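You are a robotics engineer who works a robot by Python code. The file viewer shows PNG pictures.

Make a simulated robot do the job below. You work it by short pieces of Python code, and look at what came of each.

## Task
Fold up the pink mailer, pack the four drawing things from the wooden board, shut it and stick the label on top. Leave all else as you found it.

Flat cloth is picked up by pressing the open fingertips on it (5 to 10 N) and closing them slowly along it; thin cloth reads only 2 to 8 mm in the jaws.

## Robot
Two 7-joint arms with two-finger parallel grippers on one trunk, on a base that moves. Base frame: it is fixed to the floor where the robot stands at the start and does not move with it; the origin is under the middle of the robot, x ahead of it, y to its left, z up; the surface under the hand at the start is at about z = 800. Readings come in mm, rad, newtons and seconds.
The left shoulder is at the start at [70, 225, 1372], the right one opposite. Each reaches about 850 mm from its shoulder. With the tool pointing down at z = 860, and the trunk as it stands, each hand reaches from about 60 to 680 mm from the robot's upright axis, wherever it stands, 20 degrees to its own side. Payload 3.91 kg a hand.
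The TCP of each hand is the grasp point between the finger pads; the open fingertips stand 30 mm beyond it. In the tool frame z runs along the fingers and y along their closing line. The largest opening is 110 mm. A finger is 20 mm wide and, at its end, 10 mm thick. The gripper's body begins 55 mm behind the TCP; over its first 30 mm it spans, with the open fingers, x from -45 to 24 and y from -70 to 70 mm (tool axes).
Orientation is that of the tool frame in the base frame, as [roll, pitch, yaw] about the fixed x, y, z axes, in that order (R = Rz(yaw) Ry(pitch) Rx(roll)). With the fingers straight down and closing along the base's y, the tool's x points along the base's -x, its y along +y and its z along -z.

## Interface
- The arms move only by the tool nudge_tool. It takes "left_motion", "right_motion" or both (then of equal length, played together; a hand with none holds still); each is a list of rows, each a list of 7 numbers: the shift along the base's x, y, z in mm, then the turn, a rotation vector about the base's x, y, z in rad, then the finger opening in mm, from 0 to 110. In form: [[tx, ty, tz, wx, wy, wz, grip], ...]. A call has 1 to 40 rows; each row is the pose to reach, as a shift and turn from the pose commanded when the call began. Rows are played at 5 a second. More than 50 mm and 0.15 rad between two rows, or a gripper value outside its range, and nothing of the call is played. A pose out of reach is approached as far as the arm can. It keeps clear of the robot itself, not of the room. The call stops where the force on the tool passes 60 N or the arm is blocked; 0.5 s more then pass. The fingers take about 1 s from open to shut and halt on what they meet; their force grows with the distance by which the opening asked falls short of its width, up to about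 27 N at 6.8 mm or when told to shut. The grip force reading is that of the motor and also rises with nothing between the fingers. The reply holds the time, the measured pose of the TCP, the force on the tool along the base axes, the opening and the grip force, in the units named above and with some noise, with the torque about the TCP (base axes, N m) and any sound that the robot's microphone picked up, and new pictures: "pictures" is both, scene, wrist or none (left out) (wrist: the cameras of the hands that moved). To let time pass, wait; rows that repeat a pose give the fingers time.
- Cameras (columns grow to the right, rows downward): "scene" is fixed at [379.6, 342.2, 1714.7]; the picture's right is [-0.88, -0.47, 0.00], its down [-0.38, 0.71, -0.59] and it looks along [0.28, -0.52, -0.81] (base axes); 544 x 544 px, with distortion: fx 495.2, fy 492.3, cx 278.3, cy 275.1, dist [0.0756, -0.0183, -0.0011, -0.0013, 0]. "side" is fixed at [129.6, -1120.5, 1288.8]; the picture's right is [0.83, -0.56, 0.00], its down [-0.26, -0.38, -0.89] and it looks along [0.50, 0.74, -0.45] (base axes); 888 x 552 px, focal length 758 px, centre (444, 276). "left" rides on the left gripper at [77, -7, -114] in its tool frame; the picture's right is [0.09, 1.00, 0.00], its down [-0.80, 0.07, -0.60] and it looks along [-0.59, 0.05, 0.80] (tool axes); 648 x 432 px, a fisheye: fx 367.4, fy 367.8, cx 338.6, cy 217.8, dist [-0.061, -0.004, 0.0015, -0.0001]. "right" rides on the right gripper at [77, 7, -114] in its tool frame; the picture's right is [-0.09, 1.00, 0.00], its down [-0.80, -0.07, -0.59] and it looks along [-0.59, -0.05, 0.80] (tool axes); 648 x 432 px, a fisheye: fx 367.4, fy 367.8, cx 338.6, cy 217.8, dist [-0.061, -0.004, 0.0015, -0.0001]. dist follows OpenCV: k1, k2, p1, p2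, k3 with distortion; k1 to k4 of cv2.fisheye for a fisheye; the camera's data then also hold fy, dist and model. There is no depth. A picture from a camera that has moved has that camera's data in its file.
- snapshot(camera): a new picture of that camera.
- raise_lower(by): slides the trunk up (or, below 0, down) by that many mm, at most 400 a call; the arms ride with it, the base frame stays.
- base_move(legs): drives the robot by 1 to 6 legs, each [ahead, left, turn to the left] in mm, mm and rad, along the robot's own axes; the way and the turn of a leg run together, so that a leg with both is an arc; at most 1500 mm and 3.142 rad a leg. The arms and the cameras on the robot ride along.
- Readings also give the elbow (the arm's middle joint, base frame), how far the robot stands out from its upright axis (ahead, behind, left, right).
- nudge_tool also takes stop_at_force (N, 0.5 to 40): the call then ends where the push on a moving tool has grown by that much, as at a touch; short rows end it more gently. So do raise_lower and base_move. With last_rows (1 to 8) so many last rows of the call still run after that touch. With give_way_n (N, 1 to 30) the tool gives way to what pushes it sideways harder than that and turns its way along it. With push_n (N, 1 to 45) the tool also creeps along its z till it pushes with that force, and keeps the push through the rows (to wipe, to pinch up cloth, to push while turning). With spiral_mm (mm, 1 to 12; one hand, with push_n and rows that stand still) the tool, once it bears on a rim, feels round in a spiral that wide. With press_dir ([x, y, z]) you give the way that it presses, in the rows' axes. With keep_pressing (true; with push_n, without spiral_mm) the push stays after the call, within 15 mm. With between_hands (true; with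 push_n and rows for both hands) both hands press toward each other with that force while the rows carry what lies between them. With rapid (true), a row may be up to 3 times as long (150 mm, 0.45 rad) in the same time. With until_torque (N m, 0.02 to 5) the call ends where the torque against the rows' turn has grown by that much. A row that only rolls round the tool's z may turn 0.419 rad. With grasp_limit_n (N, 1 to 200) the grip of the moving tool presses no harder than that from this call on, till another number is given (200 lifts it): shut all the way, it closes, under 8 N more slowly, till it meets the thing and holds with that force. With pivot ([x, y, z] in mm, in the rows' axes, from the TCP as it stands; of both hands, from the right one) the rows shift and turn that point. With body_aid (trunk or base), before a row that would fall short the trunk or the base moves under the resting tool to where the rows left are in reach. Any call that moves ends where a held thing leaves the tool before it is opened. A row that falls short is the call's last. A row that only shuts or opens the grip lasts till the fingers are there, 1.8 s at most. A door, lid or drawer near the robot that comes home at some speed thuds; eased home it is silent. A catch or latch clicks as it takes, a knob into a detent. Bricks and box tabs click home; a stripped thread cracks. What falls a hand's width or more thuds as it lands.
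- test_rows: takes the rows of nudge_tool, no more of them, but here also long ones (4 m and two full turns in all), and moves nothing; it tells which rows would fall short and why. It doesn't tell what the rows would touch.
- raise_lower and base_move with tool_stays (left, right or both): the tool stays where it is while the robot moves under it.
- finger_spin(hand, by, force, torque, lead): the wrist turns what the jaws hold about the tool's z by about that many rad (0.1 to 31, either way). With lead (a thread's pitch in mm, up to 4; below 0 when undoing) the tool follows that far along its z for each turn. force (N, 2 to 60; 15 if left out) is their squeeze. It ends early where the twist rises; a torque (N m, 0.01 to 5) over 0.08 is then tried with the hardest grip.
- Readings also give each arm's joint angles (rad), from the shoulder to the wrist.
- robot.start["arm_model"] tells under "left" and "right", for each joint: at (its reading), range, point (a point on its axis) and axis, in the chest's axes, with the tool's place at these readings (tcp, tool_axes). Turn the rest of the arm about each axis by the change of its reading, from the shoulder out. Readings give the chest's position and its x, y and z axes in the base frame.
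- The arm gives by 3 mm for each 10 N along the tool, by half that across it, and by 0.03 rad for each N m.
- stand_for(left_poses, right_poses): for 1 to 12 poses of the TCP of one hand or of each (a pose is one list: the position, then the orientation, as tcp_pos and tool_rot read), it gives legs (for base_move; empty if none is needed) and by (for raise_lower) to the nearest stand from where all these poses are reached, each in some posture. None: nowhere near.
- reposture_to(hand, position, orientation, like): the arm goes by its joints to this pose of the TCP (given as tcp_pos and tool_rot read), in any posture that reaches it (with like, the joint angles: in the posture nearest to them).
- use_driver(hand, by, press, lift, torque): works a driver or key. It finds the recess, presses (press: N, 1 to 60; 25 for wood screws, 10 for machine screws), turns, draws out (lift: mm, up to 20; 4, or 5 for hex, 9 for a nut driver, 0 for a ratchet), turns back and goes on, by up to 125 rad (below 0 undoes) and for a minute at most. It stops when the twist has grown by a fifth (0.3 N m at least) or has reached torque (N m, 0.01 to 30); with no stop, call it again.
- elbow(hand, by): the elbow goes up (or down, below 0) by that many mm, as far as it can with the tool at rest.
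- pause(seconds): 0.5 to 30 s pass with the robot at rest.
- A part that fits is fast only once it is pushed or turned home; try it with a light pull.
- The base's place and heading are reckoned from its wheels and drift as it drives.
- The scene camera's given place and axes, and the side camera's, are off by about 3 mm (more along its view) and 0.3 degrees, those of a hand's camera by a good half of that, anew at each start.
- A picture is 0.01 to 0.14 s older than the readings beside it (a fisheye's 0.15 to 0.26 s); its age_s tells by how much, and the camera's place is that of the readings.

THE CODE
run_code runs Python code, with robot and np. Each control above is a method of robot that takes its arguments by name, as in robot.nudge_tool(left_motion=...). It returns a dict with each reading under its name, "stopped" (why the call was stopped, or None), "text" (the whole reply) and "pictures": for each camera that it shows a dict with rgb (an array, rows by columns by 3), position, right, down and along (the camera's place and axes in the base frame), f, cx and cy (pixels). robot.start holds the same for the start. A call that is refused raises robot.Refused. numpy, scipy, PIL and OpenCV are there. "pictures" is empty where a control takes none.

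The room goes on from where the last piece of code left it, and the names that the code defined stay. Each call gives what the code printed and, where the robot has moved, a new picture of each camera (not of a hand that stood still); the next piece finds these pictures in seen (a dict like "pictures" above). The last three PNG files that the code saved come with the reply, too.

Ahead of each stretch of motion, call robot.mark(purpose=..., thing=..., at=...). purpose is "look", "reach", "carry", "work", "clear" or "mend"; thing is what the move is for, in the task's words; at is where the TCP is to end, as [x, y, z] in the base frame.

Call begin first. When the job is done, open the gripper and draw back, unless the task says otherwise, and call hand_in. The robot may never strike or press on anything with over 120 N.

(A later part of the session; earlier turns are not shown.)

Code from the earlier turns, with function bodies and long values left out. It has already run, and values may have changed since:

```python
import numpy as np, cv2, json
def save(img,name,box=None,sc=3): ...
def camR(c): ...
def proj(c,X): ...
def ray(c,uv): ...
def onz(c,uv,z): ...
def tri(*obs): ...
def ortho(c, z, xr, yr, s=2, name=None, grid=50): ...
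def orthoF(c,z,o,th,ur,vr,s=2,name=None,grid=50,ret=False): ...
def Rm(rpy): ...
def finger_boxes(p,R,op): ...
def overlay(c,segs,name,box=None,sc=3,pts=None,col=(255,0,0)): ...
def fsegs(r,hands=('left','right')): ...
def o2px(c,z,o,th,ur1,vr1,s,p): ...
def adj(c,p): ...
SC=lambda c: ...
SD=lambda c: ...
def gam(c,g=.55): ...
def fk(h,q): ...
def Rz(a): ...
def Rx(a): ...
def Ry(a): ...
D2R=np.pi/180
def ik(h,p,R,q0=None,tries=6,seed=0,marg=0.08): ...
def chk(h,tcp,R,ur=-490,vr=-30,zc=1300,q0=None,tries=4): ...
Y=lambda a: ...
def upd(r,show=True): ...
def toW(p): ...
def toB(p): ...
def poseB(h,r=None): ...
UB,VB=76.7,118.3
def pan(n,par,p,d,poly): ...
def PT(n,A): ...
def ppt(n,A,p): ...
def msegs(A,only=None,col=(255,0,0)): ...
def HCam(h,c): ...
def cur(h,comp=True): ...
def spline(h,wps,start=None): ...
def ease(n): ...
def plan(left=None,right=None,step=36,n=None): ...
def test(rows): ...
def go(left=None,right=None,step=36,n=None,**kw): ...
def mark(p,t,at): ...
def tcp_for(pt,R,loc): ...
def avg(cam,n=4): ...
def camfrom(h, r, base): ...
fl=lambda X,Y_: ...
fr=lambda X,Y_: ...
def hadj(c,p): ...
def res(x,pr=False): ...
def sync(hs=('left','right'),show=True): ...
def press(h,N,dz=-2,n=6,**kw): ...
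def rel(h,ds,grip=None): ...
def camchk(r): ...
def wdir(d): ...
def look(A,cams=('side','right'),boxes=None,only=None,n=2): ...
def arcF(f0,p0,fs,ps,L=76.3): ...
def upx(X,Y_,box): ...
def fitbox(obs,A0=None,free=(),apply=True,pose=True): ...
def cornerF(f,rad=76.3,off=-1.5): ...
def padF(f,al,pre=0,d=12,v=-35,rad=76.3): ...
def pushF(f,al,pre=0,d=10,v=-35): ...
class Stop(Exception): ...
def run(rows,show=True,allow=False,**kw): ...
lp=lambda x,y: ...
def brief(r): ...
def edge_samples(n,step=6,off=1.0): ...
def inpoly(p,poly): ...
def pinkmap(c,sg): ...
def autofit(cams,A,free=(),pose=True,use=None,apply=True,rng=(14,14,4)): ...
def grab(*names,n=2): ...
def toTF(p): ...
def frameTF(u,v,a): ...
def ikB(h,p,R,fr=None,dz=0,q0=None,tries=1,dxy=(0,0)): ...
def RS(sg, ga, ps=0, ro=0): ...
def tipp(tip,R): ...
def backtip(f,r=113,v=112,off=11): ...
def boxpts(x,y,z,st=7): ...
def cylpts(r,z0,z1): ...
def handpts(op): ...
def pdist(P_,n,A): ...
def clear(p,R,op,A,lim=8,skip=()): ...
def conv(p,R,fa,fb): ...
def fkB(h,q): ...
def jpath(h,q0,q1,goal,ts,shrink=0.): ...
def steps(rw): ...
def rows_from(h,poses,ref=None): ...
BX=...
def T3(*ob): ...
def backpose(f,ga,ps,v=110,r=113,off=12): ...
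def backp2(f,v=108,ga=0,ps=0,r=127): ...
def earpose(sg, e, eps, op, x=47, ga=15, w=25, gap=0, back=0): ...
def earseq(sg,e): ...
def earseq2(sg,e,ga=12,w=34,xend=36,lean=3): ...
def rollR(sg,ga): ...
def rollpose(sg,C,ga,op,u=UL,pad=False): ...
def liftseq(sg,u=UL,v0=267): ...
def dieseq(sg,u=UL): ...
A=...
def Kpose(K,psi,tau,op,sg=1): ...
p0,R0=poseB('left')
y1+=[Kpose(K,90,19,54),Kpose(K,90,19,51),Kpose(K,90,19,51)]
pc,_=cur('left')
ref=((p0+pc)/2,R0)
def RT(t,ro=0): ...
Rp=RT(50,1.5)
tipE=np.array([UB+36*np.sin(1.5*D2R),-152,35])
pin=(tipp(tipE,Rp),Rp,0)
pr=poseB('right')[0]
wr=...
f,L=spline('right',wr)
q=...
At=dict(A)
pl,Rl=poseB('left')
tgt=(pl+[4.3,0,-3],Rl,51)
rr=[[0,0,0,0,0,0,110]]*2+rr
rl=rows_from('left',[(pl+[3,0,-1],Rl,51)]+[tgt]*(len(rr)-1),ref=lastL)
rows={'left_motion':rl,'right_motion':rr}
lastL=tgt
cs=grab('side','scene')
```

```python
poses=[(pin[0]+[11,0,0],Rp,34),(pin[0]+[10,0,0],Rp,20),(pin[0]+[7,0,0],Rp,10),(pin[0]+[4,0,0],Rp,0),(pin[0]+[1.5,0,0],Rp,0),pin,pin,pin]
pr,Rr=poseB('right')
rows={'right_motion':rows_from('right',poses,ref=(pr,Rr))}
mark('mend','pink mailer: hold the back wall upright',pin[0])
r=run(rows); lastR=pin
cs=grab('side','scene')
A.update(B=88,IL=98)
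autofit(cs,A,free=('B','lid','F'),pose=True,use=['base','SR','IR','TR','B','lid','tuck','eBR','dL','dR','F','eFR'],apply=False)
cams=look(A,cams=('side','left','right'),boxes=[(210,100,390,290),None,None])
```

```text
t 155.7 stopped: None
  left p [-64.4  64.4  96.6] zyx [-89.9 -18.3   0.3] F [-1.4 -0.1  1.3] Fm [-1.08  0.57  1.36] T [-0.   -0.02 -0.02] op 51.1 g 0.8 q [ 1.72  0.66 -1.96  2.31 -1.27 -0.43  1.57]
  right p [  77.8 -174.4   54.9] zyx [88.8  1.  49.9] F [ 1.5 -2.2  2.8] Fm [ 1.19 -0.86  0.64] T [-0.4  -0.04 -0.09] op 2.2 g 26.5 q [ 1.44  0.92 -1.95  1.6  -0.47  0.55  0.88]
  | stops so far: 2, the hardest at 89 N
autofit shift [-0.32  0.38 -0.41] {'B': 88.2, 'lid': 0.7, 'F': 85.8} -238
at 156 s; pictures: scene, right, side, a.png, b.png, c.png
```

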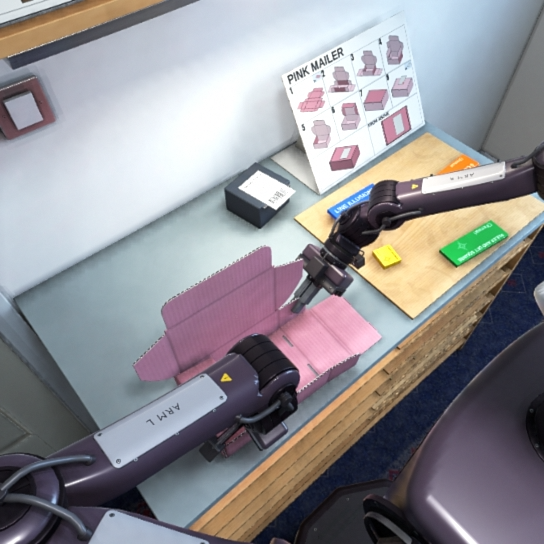

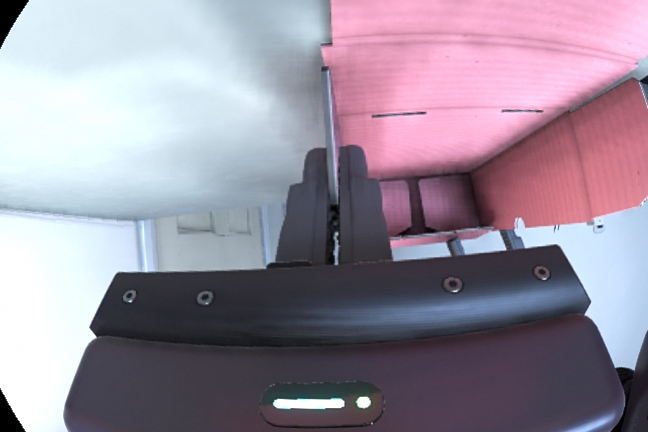

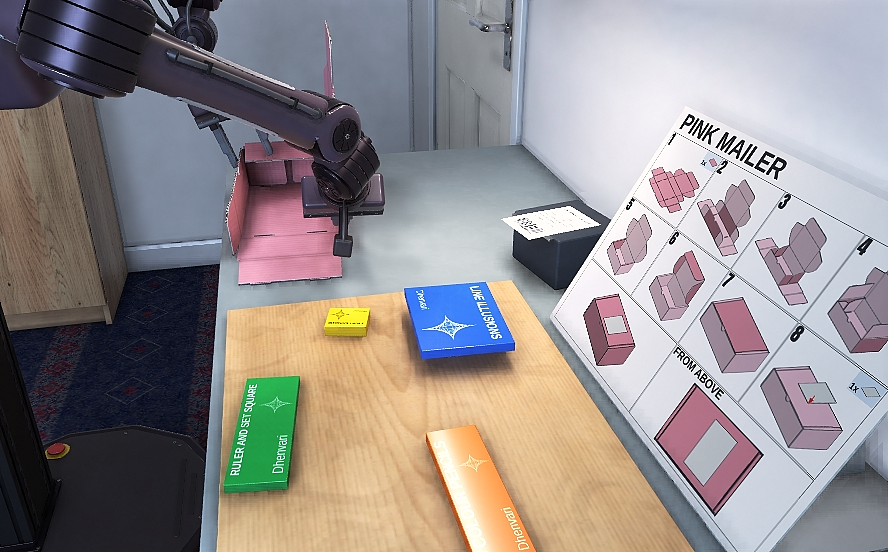

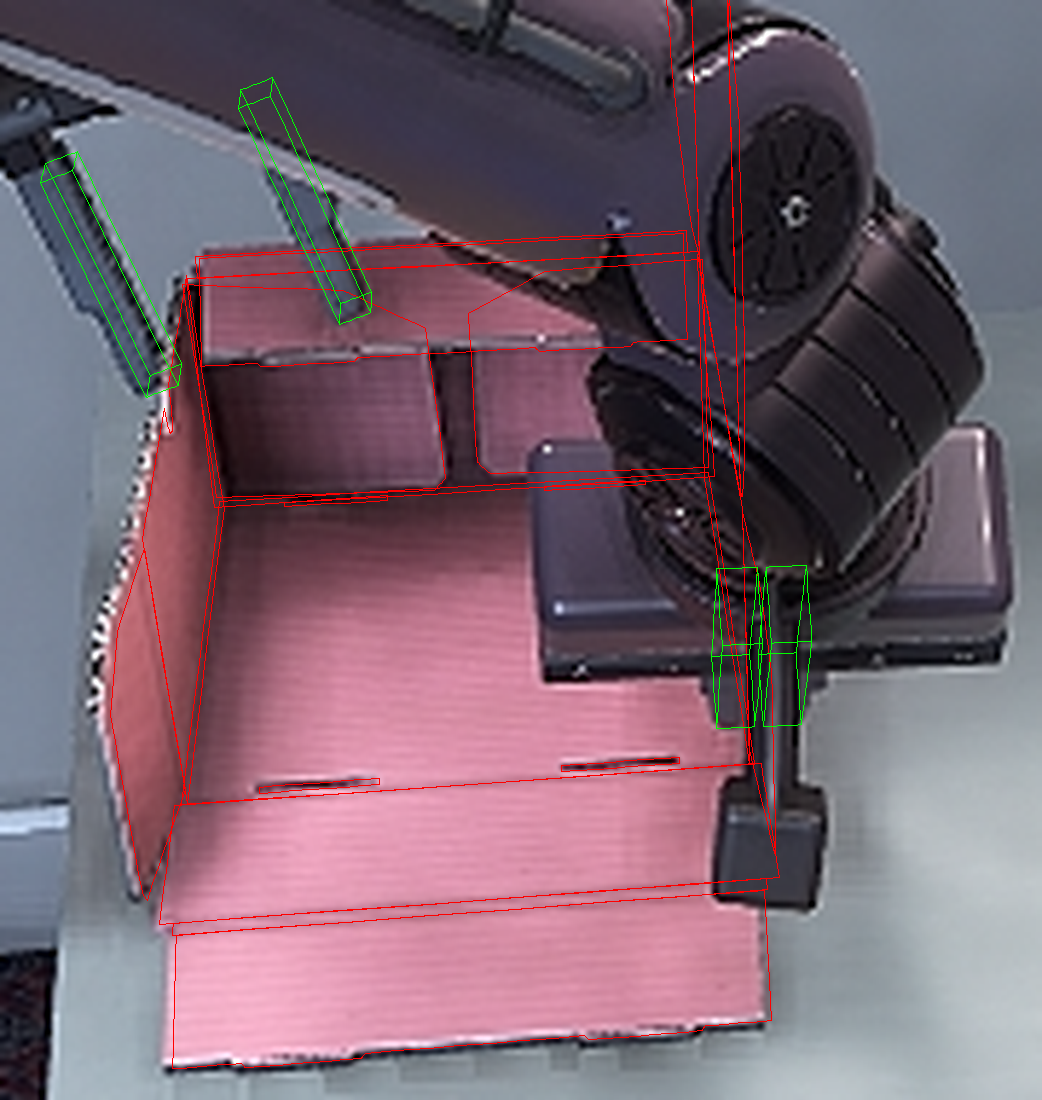

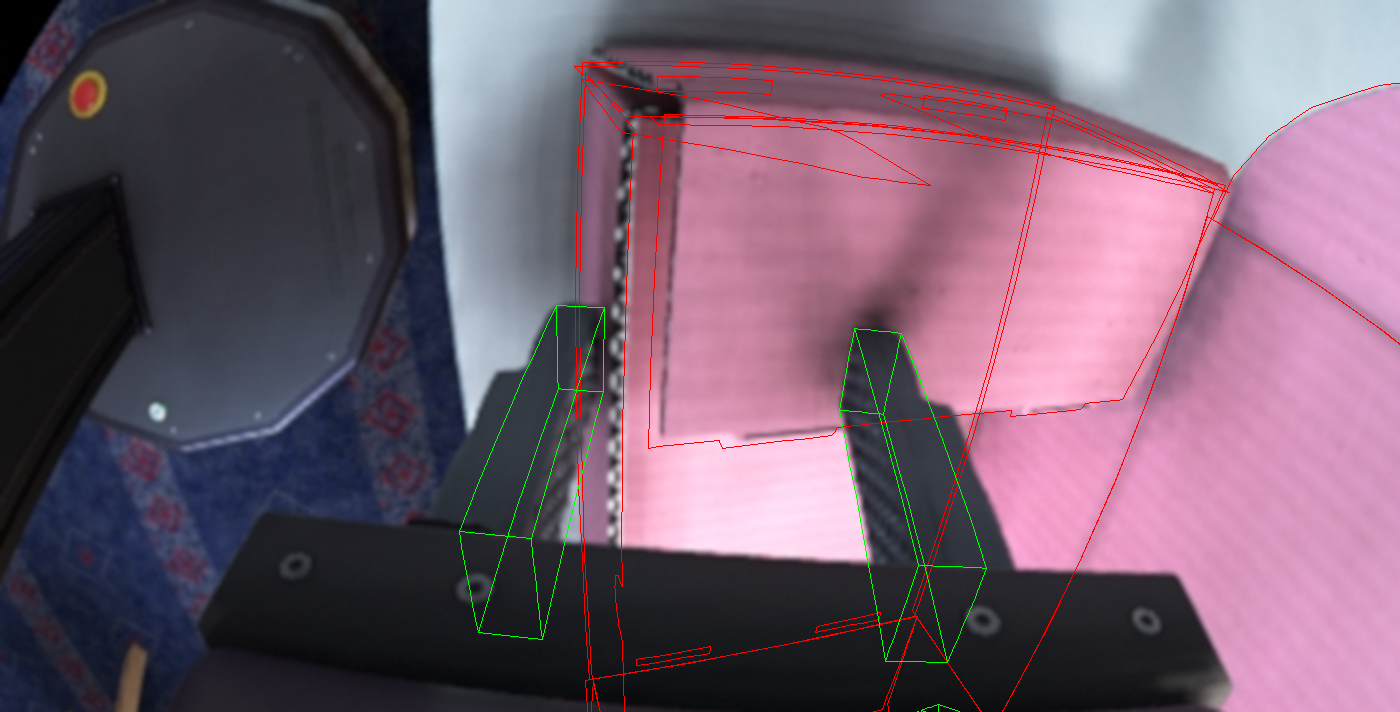

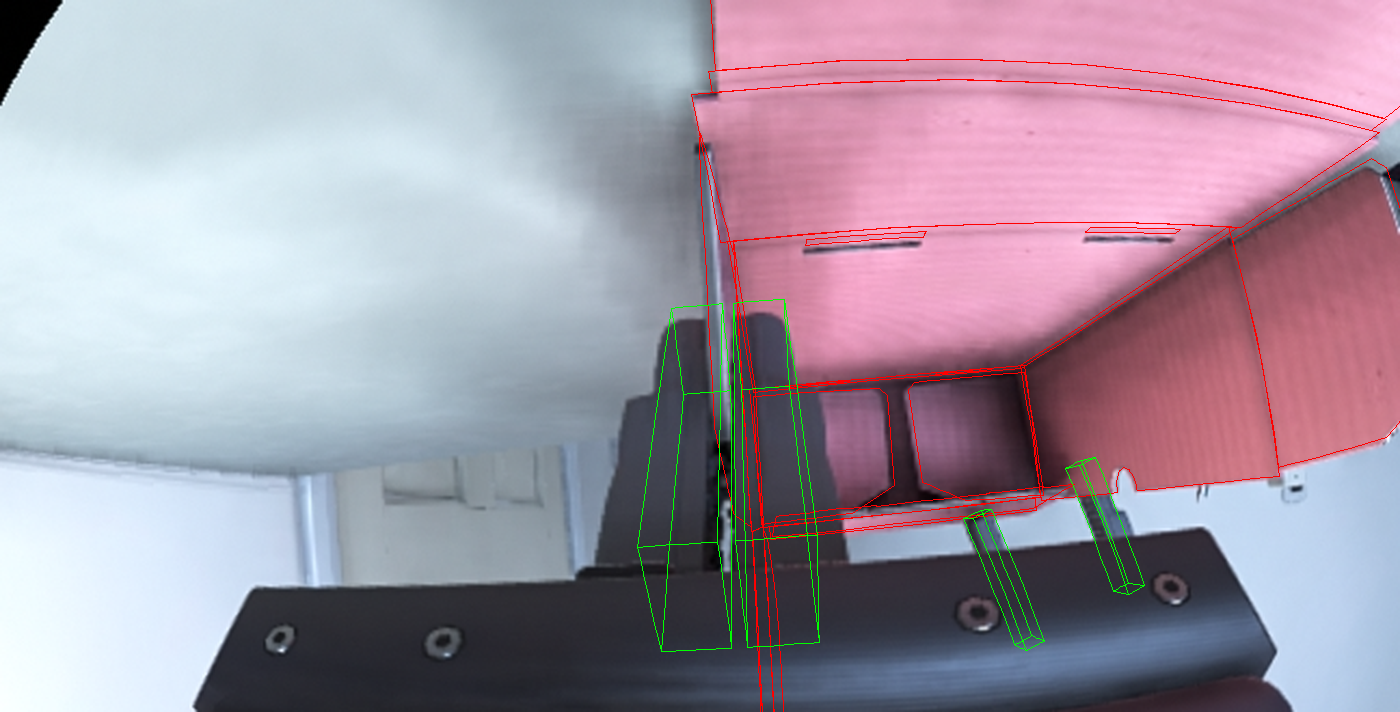

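```python
old=dict(BX); old['c']=BX['c'].copy()
A=autofit(cs,A,free=('B','lid','F'),pose=True,use=['base','SR','IR','TR','B','lid','tuck','eBR','dL','dR','F','eFR'])
lastL=(*conv(lastL[0],lastL[1],old,BX),51); lastR=(*conv(lastR[0],lastR[1],old,BX),0)
pl,Rl=poseB('left'); print(lastL[0],pl, pl+Rl@[8,27,30], pl+Rl@[0,-26,30])
poses=[]
for de,r_,tau in [(13,48,15),(19,50,10),(25,52,5),(31,53,0),(37,54,0),(43,55,0),(48,56,0),(52,57,0)]:
    d=de*D2R; poses.append(Kpose(np.array([-79.3+53*np.cos(tau*D2R),119.5-r_*np.cos(d)-1.5*np.sin(d),80.4-r_*np.sin(d)+1.5*np.cos(d)]),90,tau,51))
poses+=[poses[-1]]*2
for p,R,g in poses: print(p.round(1))
rows={'left_motion':rows_from('left',poses,ref=(pl,Rl))}; print(steps(rows['left_motion'])); t=test(rows)
mark('work','pink mailer: left inner wall',poses[-1][0])
r=run(rows,stop_at_force=10); lastL=poses[-1]
A.update(IL=142,F=88)
cams=look(A,cams=('side','left','right'),boxes=[(210,100,390,290),None,(300,100,600,280)])
```

```text
autofit shift [-0.32  0.38 -0.41] {'B': 88.2, 'lid': 0.7, 'F': 85.8} -238
[-65.07  64.04  96.77] [-64.55  63.56  96.57] [-29.58  71.95  76.58] [-79.85  63.61  59.93]
[-62.   64.4  93.1]
[-58.9  63.7  90.4]
[-56.   63.7  87.3]
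[-53.3  65.3  84.4]
[-53.3  67.5  79.1]
[-53.3  70.3  74. ]
[-53.3  72.9  69.8]
[-53.3  75.2  66.4]
[-53.3  75.2  66.4]
[-53.3  75.2  66.4]
(np.float64(5.8204964026362935), np.float64(0.08726646259971649))
every row is in reach
t 158.0 stopped: None
  left p [-52.   74.4  68.9] zyx [-89.5   0.   -0.3] F [-0.3 -0.6  2.1] Fm [-0.05 -1.13  1.4 ] T [-0.04 -0.01 -0.05] op 50.9 g 0.1 q [ 1.67  0.66 -1.95  2.06 -1.24 -0.08  1.32]
  right p [  80.6 -173.7   56.6] zyx [89.2  1.7 49.8] F [-1.3  1.1  0.7] Fm [-0.73  1.38  0.51] T [ 0.    0.02 -0.04] op 2.2 g 26.8 q [ 1.44  0.92 -1.95  1.6  -0.47  0.55  0.88]
  | stops so far: 2, the hardest at 89 N
at 158 s; pictures: scene, left, side, a.png, b.png, c.png
```

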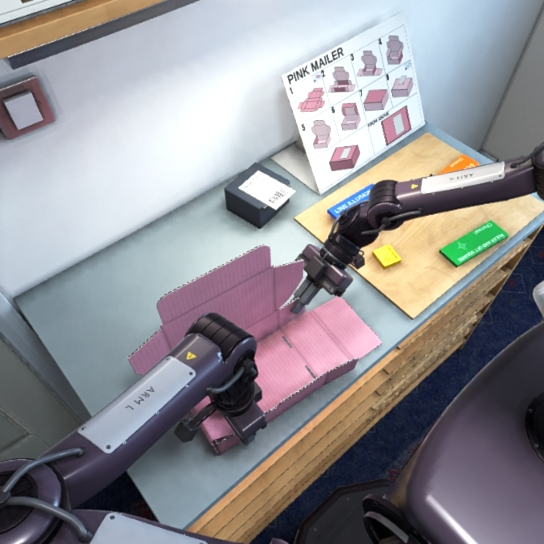

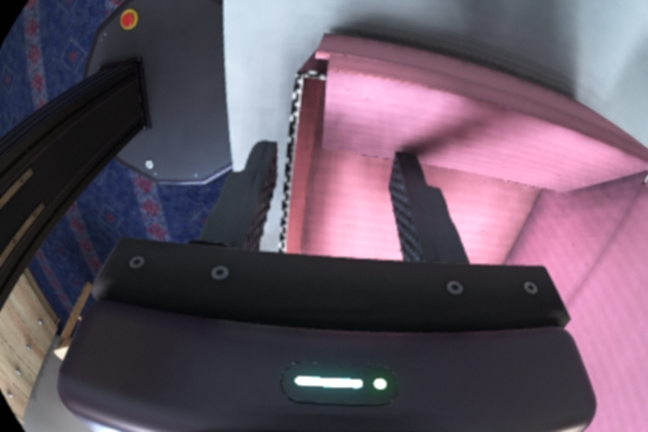

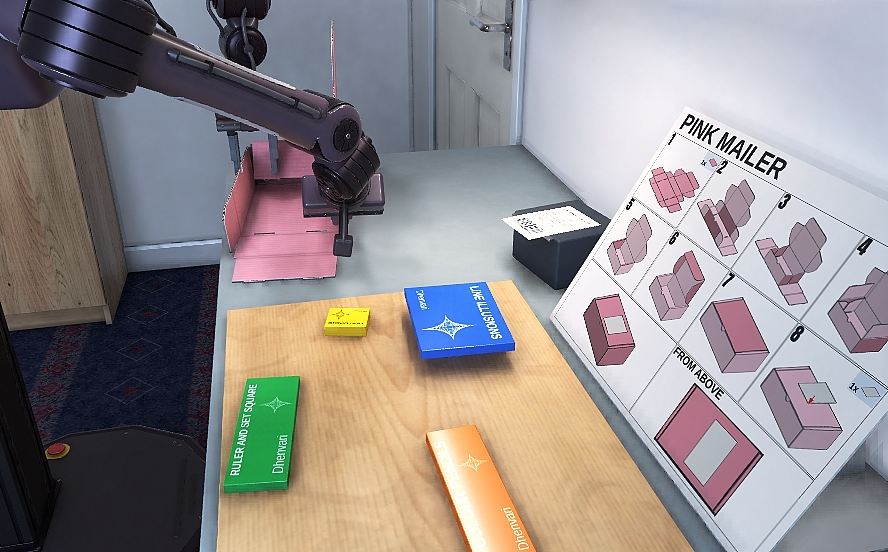

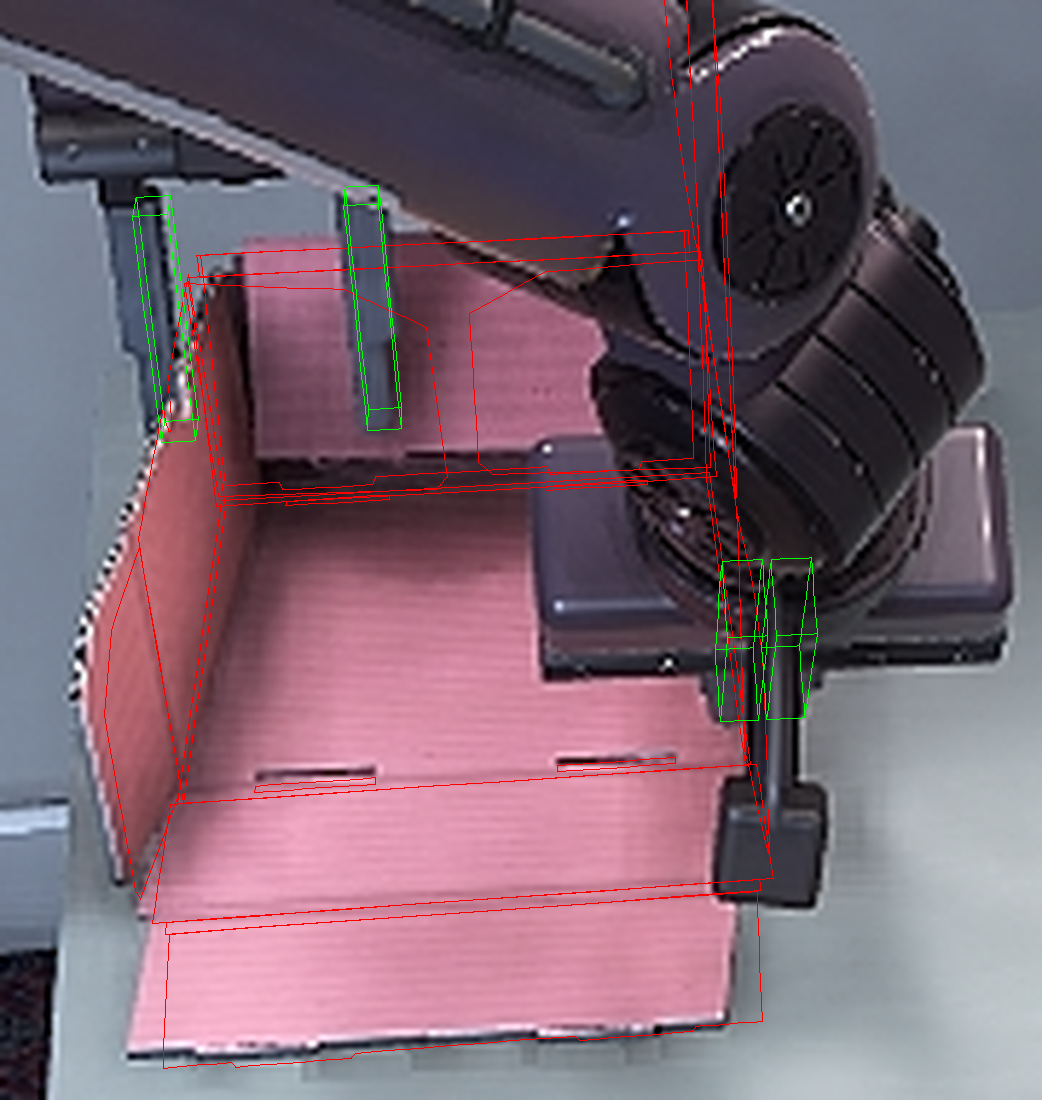

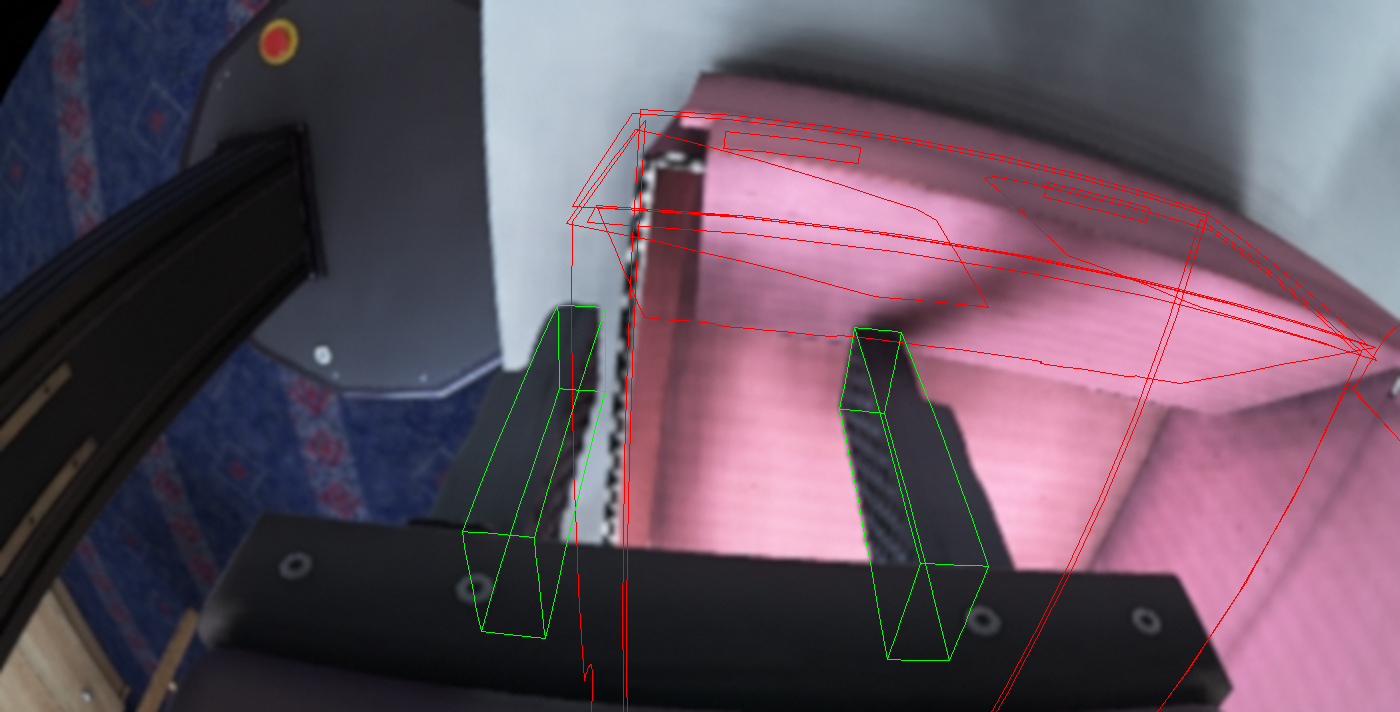

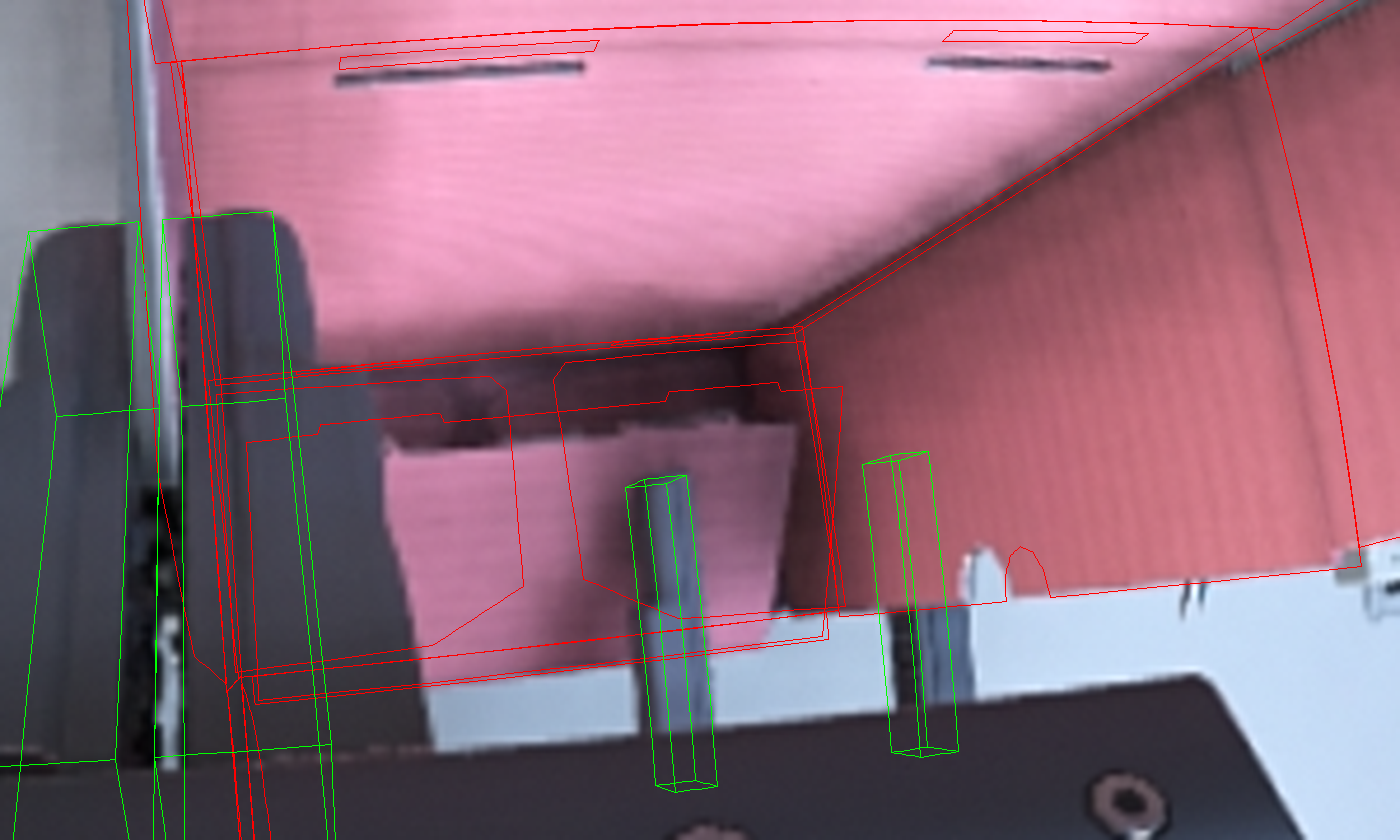

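```python
cs=grab('side','scene','right','left',n=3)
old=dict(BX); old['c']=BX['c'].copy()
# first guess: turned about the right hand's pinch
piv=toW([77,-130,0])[:2]; a=-4*D2R
BX['c']=piv+Rz(a)[:2,:2]@(BX['c']-piv); BX['th']+=a
A.update(F=84)
A=autofit(cs[:2],A,free=('B','lid','F'),pose=True,use=['base','SR','IR','TR','B','lid','tuck','dL','dR','F','eFR'])
print('yaw change',(BX['th']-old['th'])/D2R)
lastL=(*conv(lastL[0],lastL[1],old,BX),51); lastR=(*conv(lastR[0],lastR[1],old,BX),0)
pl,Rl=poseB('left'); print(lastL[0],pl, pl+Rl@[8,27,30], pl+Rl@[0,-26,30])
A.update(SL=85,TL=0,IL=140)
cams=look(A,cams=('scene','left','right'),boxes=[(150,280,400,490),(240,0,648,250),(300,100,600,280)])
```

```text
autofit shift [-3.04 -0.41  0.77] {'B': 87.5, 'lid': 1.4, 'F': 84.4} -237
yaw change -3.225792435633385
[-63.36  66.9   66.41] [-62.02  66.15  68.87] [-35.61  75.76  38.81] [-87.97  64.29  38.88]
at 158 s; pictures: a.png, b.png, c.png
```

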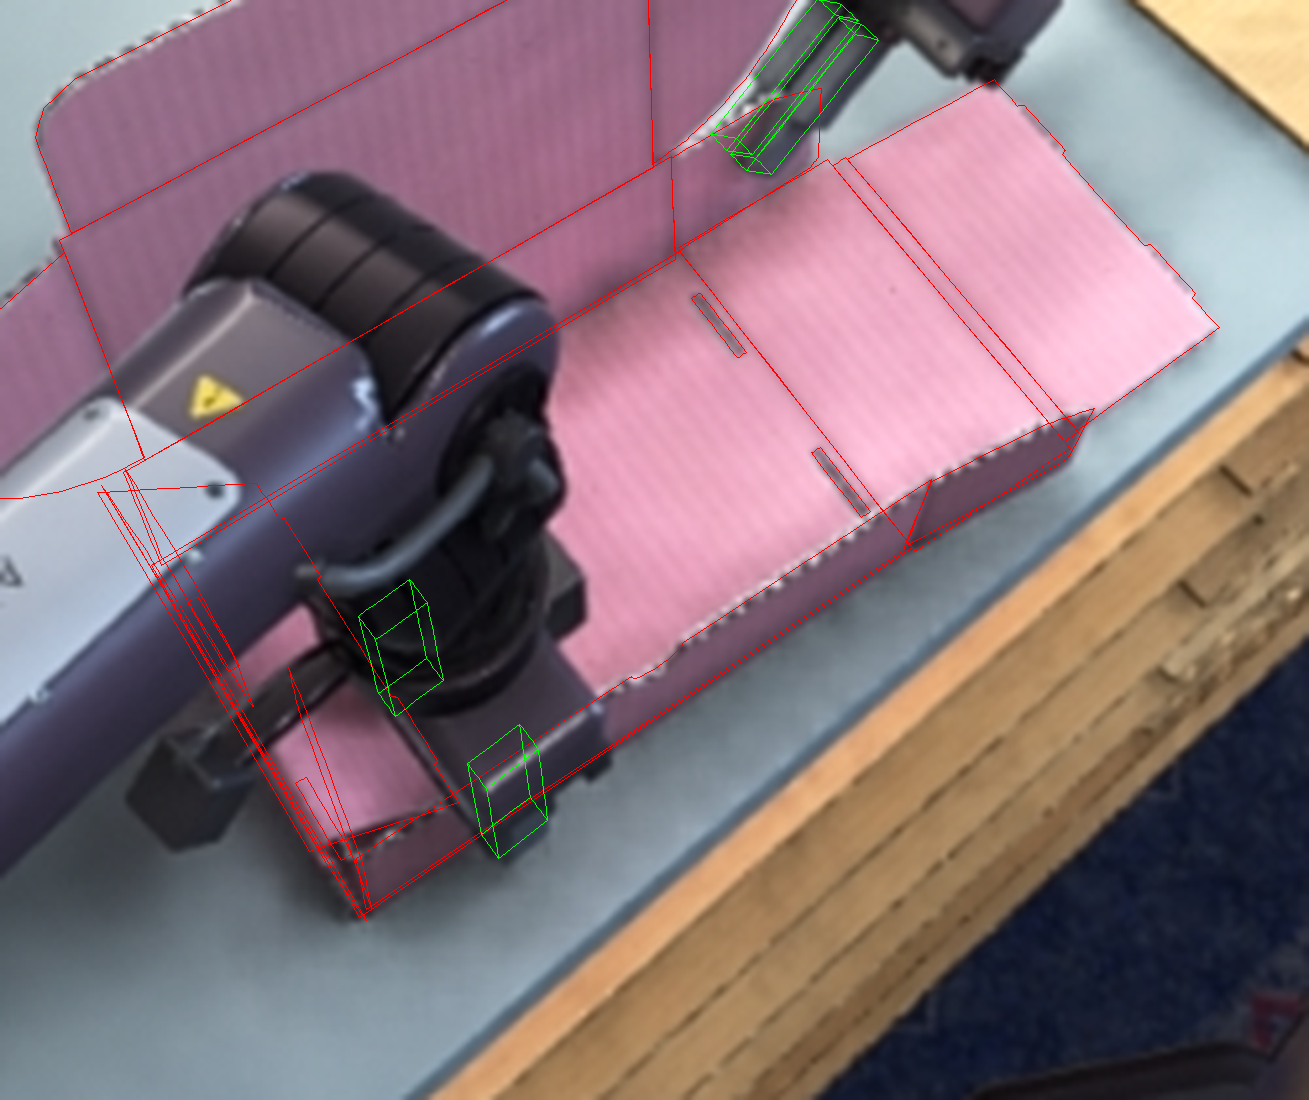

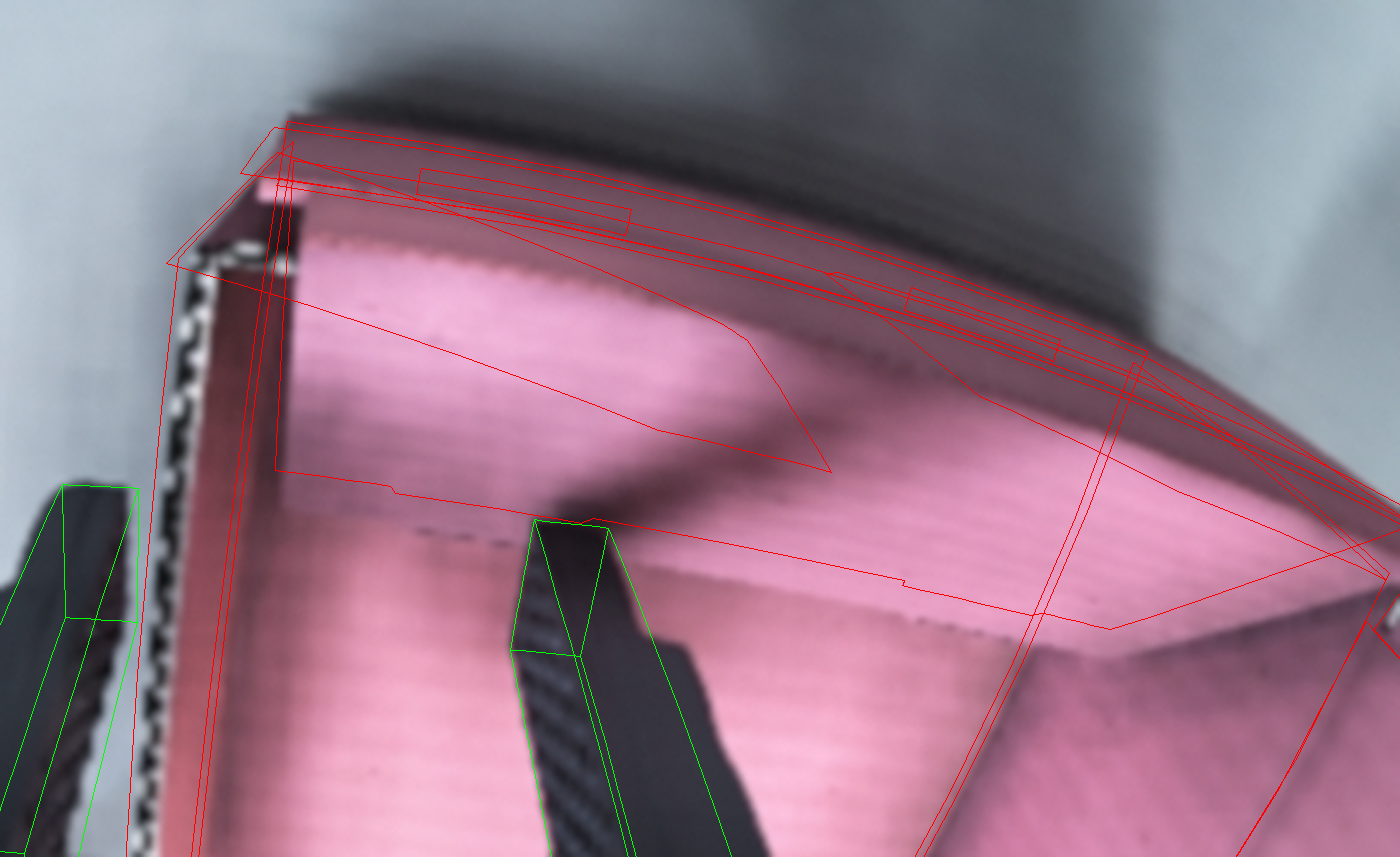

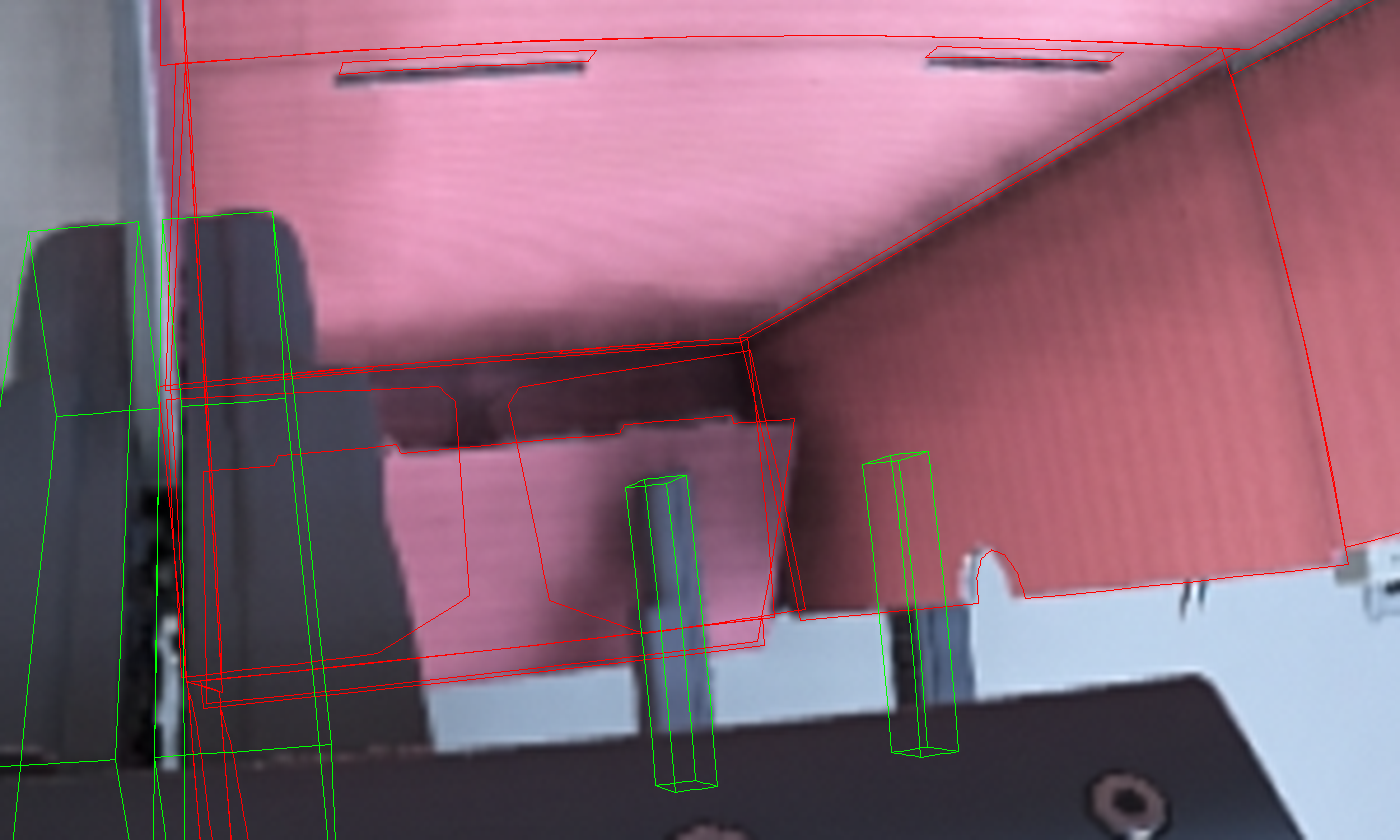

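```python
A.update(SL=86,TL=25,IL=112,eFL=92)
K=pl+Rl@[8,27,30]; K[0]-=0; print(K)
ps0=np.degrees(np.arctan2(-Rl[0,0],Rl[1,0]))+90; print('psi now',ps0)
ops=[62,74,78]+[78]*12
psis=[ps0,ps0-2]+list(np.linspace(ps0-8,0,12))
poses=[]
geo=[51,62,74]+[78]*11
for psi,gg,gc in zip(psis,geo,ops):
    p,R,g=Kpose(K,psi,0,gg); poses.append((p,R,gc))
At=dict(A)
for (p,R,g),gg in zip(poses,geo): print(p.round(1),g,clear(p,R,gg,At,lim=6))
rows={'left_motion':rows_from('left',poses,ref=(pl,Rl))}; print(steps(rows['left_motion'])); t=test(rows)
```

```text
[-35.61  75.76  38.81]
psi now 93.7665793839455
[-62.   66.   68.8] 62 [('f+', 'IL', -1.1), ('f-', 'F', 2.0)]
[-67.9  66.8  68.8] 74 [('f+', 'IL', -1.1)]
[-74.6  70.6  68.8] 78 [('f+', 'IL', -1.5)]
[-76.9  76.4  68.8] 78 [('f+', 'IL', -1.4)]
[-76.4  82.   68.8] 78 [('f+', 'IL', -1.3)]
[-75.2  87.4  68.8] 78 [('f+', 'IL', -1.1)]
[-73.3  92.7  68.8] 78 [('f+', 'IL', -0.9)]
[-70.6  97.7  68.8] 78 [('f+', 'IL', -1.0)]
[-67.3 102.2  68.8] 78 [('f+', 'IL', -1.0)]
[-63.4 106.3  68.8] 78 [('f+', 'IL', -1.1)]
[-59.  109.8  68.8] 78 [('f+', 'IL', -1.2)]
[-54.2 112.6  68.8] 78 [('f+', 'IL', -1.4)]
[-49.  114.8  68.8] 78 [('f+', 'IL', -1.4)]
[-43.6 116.3  68.8] 78 [('f+', 'IL', -1.3)]
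(np.float64(7.774630969213375), np.float64(0.13608265440208592))
every row is in reach
at 158 s; pictures: scene, side
```

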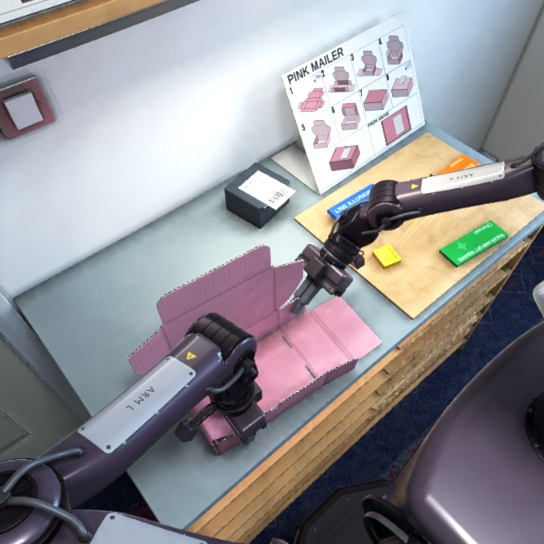

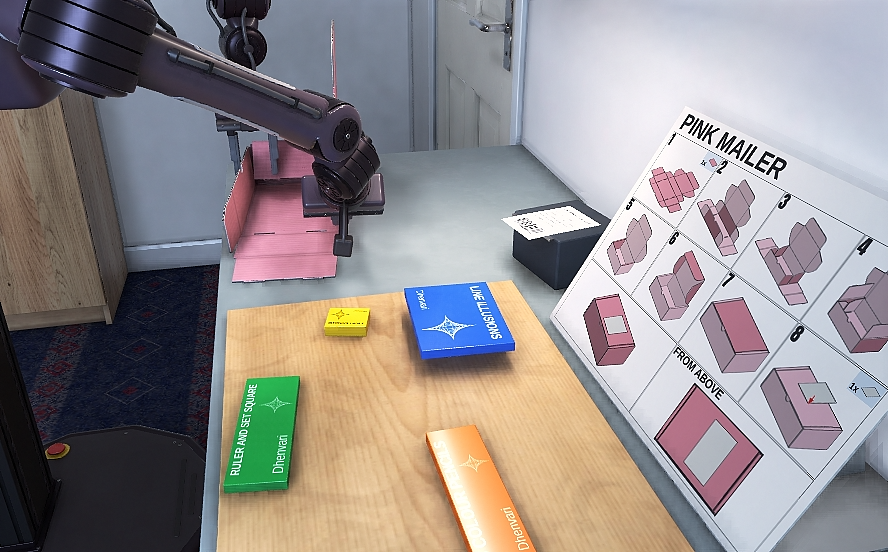

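```python
R180=Y(180); uK=K[0]-8
def die(vi,vo,w,gc=None,u=None,sg=1): return (np.array([uK if u is None else u,sg*(vi+vo)/2,w+30]),R180,(vo-vi-1) if gc is None else gc)
poses[-1]=(poses[-1][0],poses[-1][1],66)
poses+=[die(77,144,38.8,54),die(77,132,38.8,45),die(77,123,38.5,42),die(78,121,37,37),die(83,120.5,33,31),die(88,120.3,29,26),die(93,120,26,26),die(93,120,26,26)]
rows={'left_motion':rows_from('left',poses,ref=(pl,Rl))}; print(steps(rows['left_motion']))
mark('work','pink mailer: left inner wall',poses[-1][0])
r=run(rows,stop_at_force=12); lastL=poses[-1]
cs=grab('side','scene')
old=dict(BX); old['c']=BX['c'].copy()
A=autofit(cs[:2],A,free=('B','lid','F'),pose=True,use=['base','SR','IR','TR','B','lid','tuck','dL','dR','F','eFR'])
lastL=(*conv(lastL[0],lastL[1],old,BX),lastL[2]); lastR=(*conv(lastR[0],lastR[1],old,BX),0)
A.update(SL=90,TL=50,IL=110)
cams=look(A,cams=('side','left','right'),boxes=[(210,100,390,290),(200,0,500,250),(300,100,600,280)])
```

```text
(np.float64(7.774630969213375), np.float64(0.13608265440208592))
t 163.0 stopped: stopped in row 20 (left hand): the force on the tool changed by as much as was asked; the commanded pose now lies on the row's line, as far along as the tool got
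  left p [-46.1 102.8  65.2] zyx [179.5   0.2  -0.3] F [-1.7  3.2  2.5]  T [-0.17 -0.01 -0.02] op 29.1 g 15.3 q [ 1.79  0.71 -2.12  2.02 -1.13 -0.02 -0.44]
  right p [  87.1 -176.3   55.3] zyx [91.   2.9 49.8] F [ 2.1 -3.2 -1.2]  T [-0.02 -0.08 -0.12] op 2.2 g 26.9 q [ 1.43  0.93 -1.95  1.6  -0.46  0.55  0.88]
  | stops so far: 2, the hardest at 89 N
  | stopped in row 20 (left hand): the force on the tool changed by as much as was asked; the commanded pose now lies on the row's line, as far along as the tool got
autofit shift [ 6.93 -3.26 -0.87] {'B': 87.1, 'lid': 2.9, 'F': 80.6} -242
at 163 s; pictures: scene, right, left, side, a.png, b.png, c.png
```

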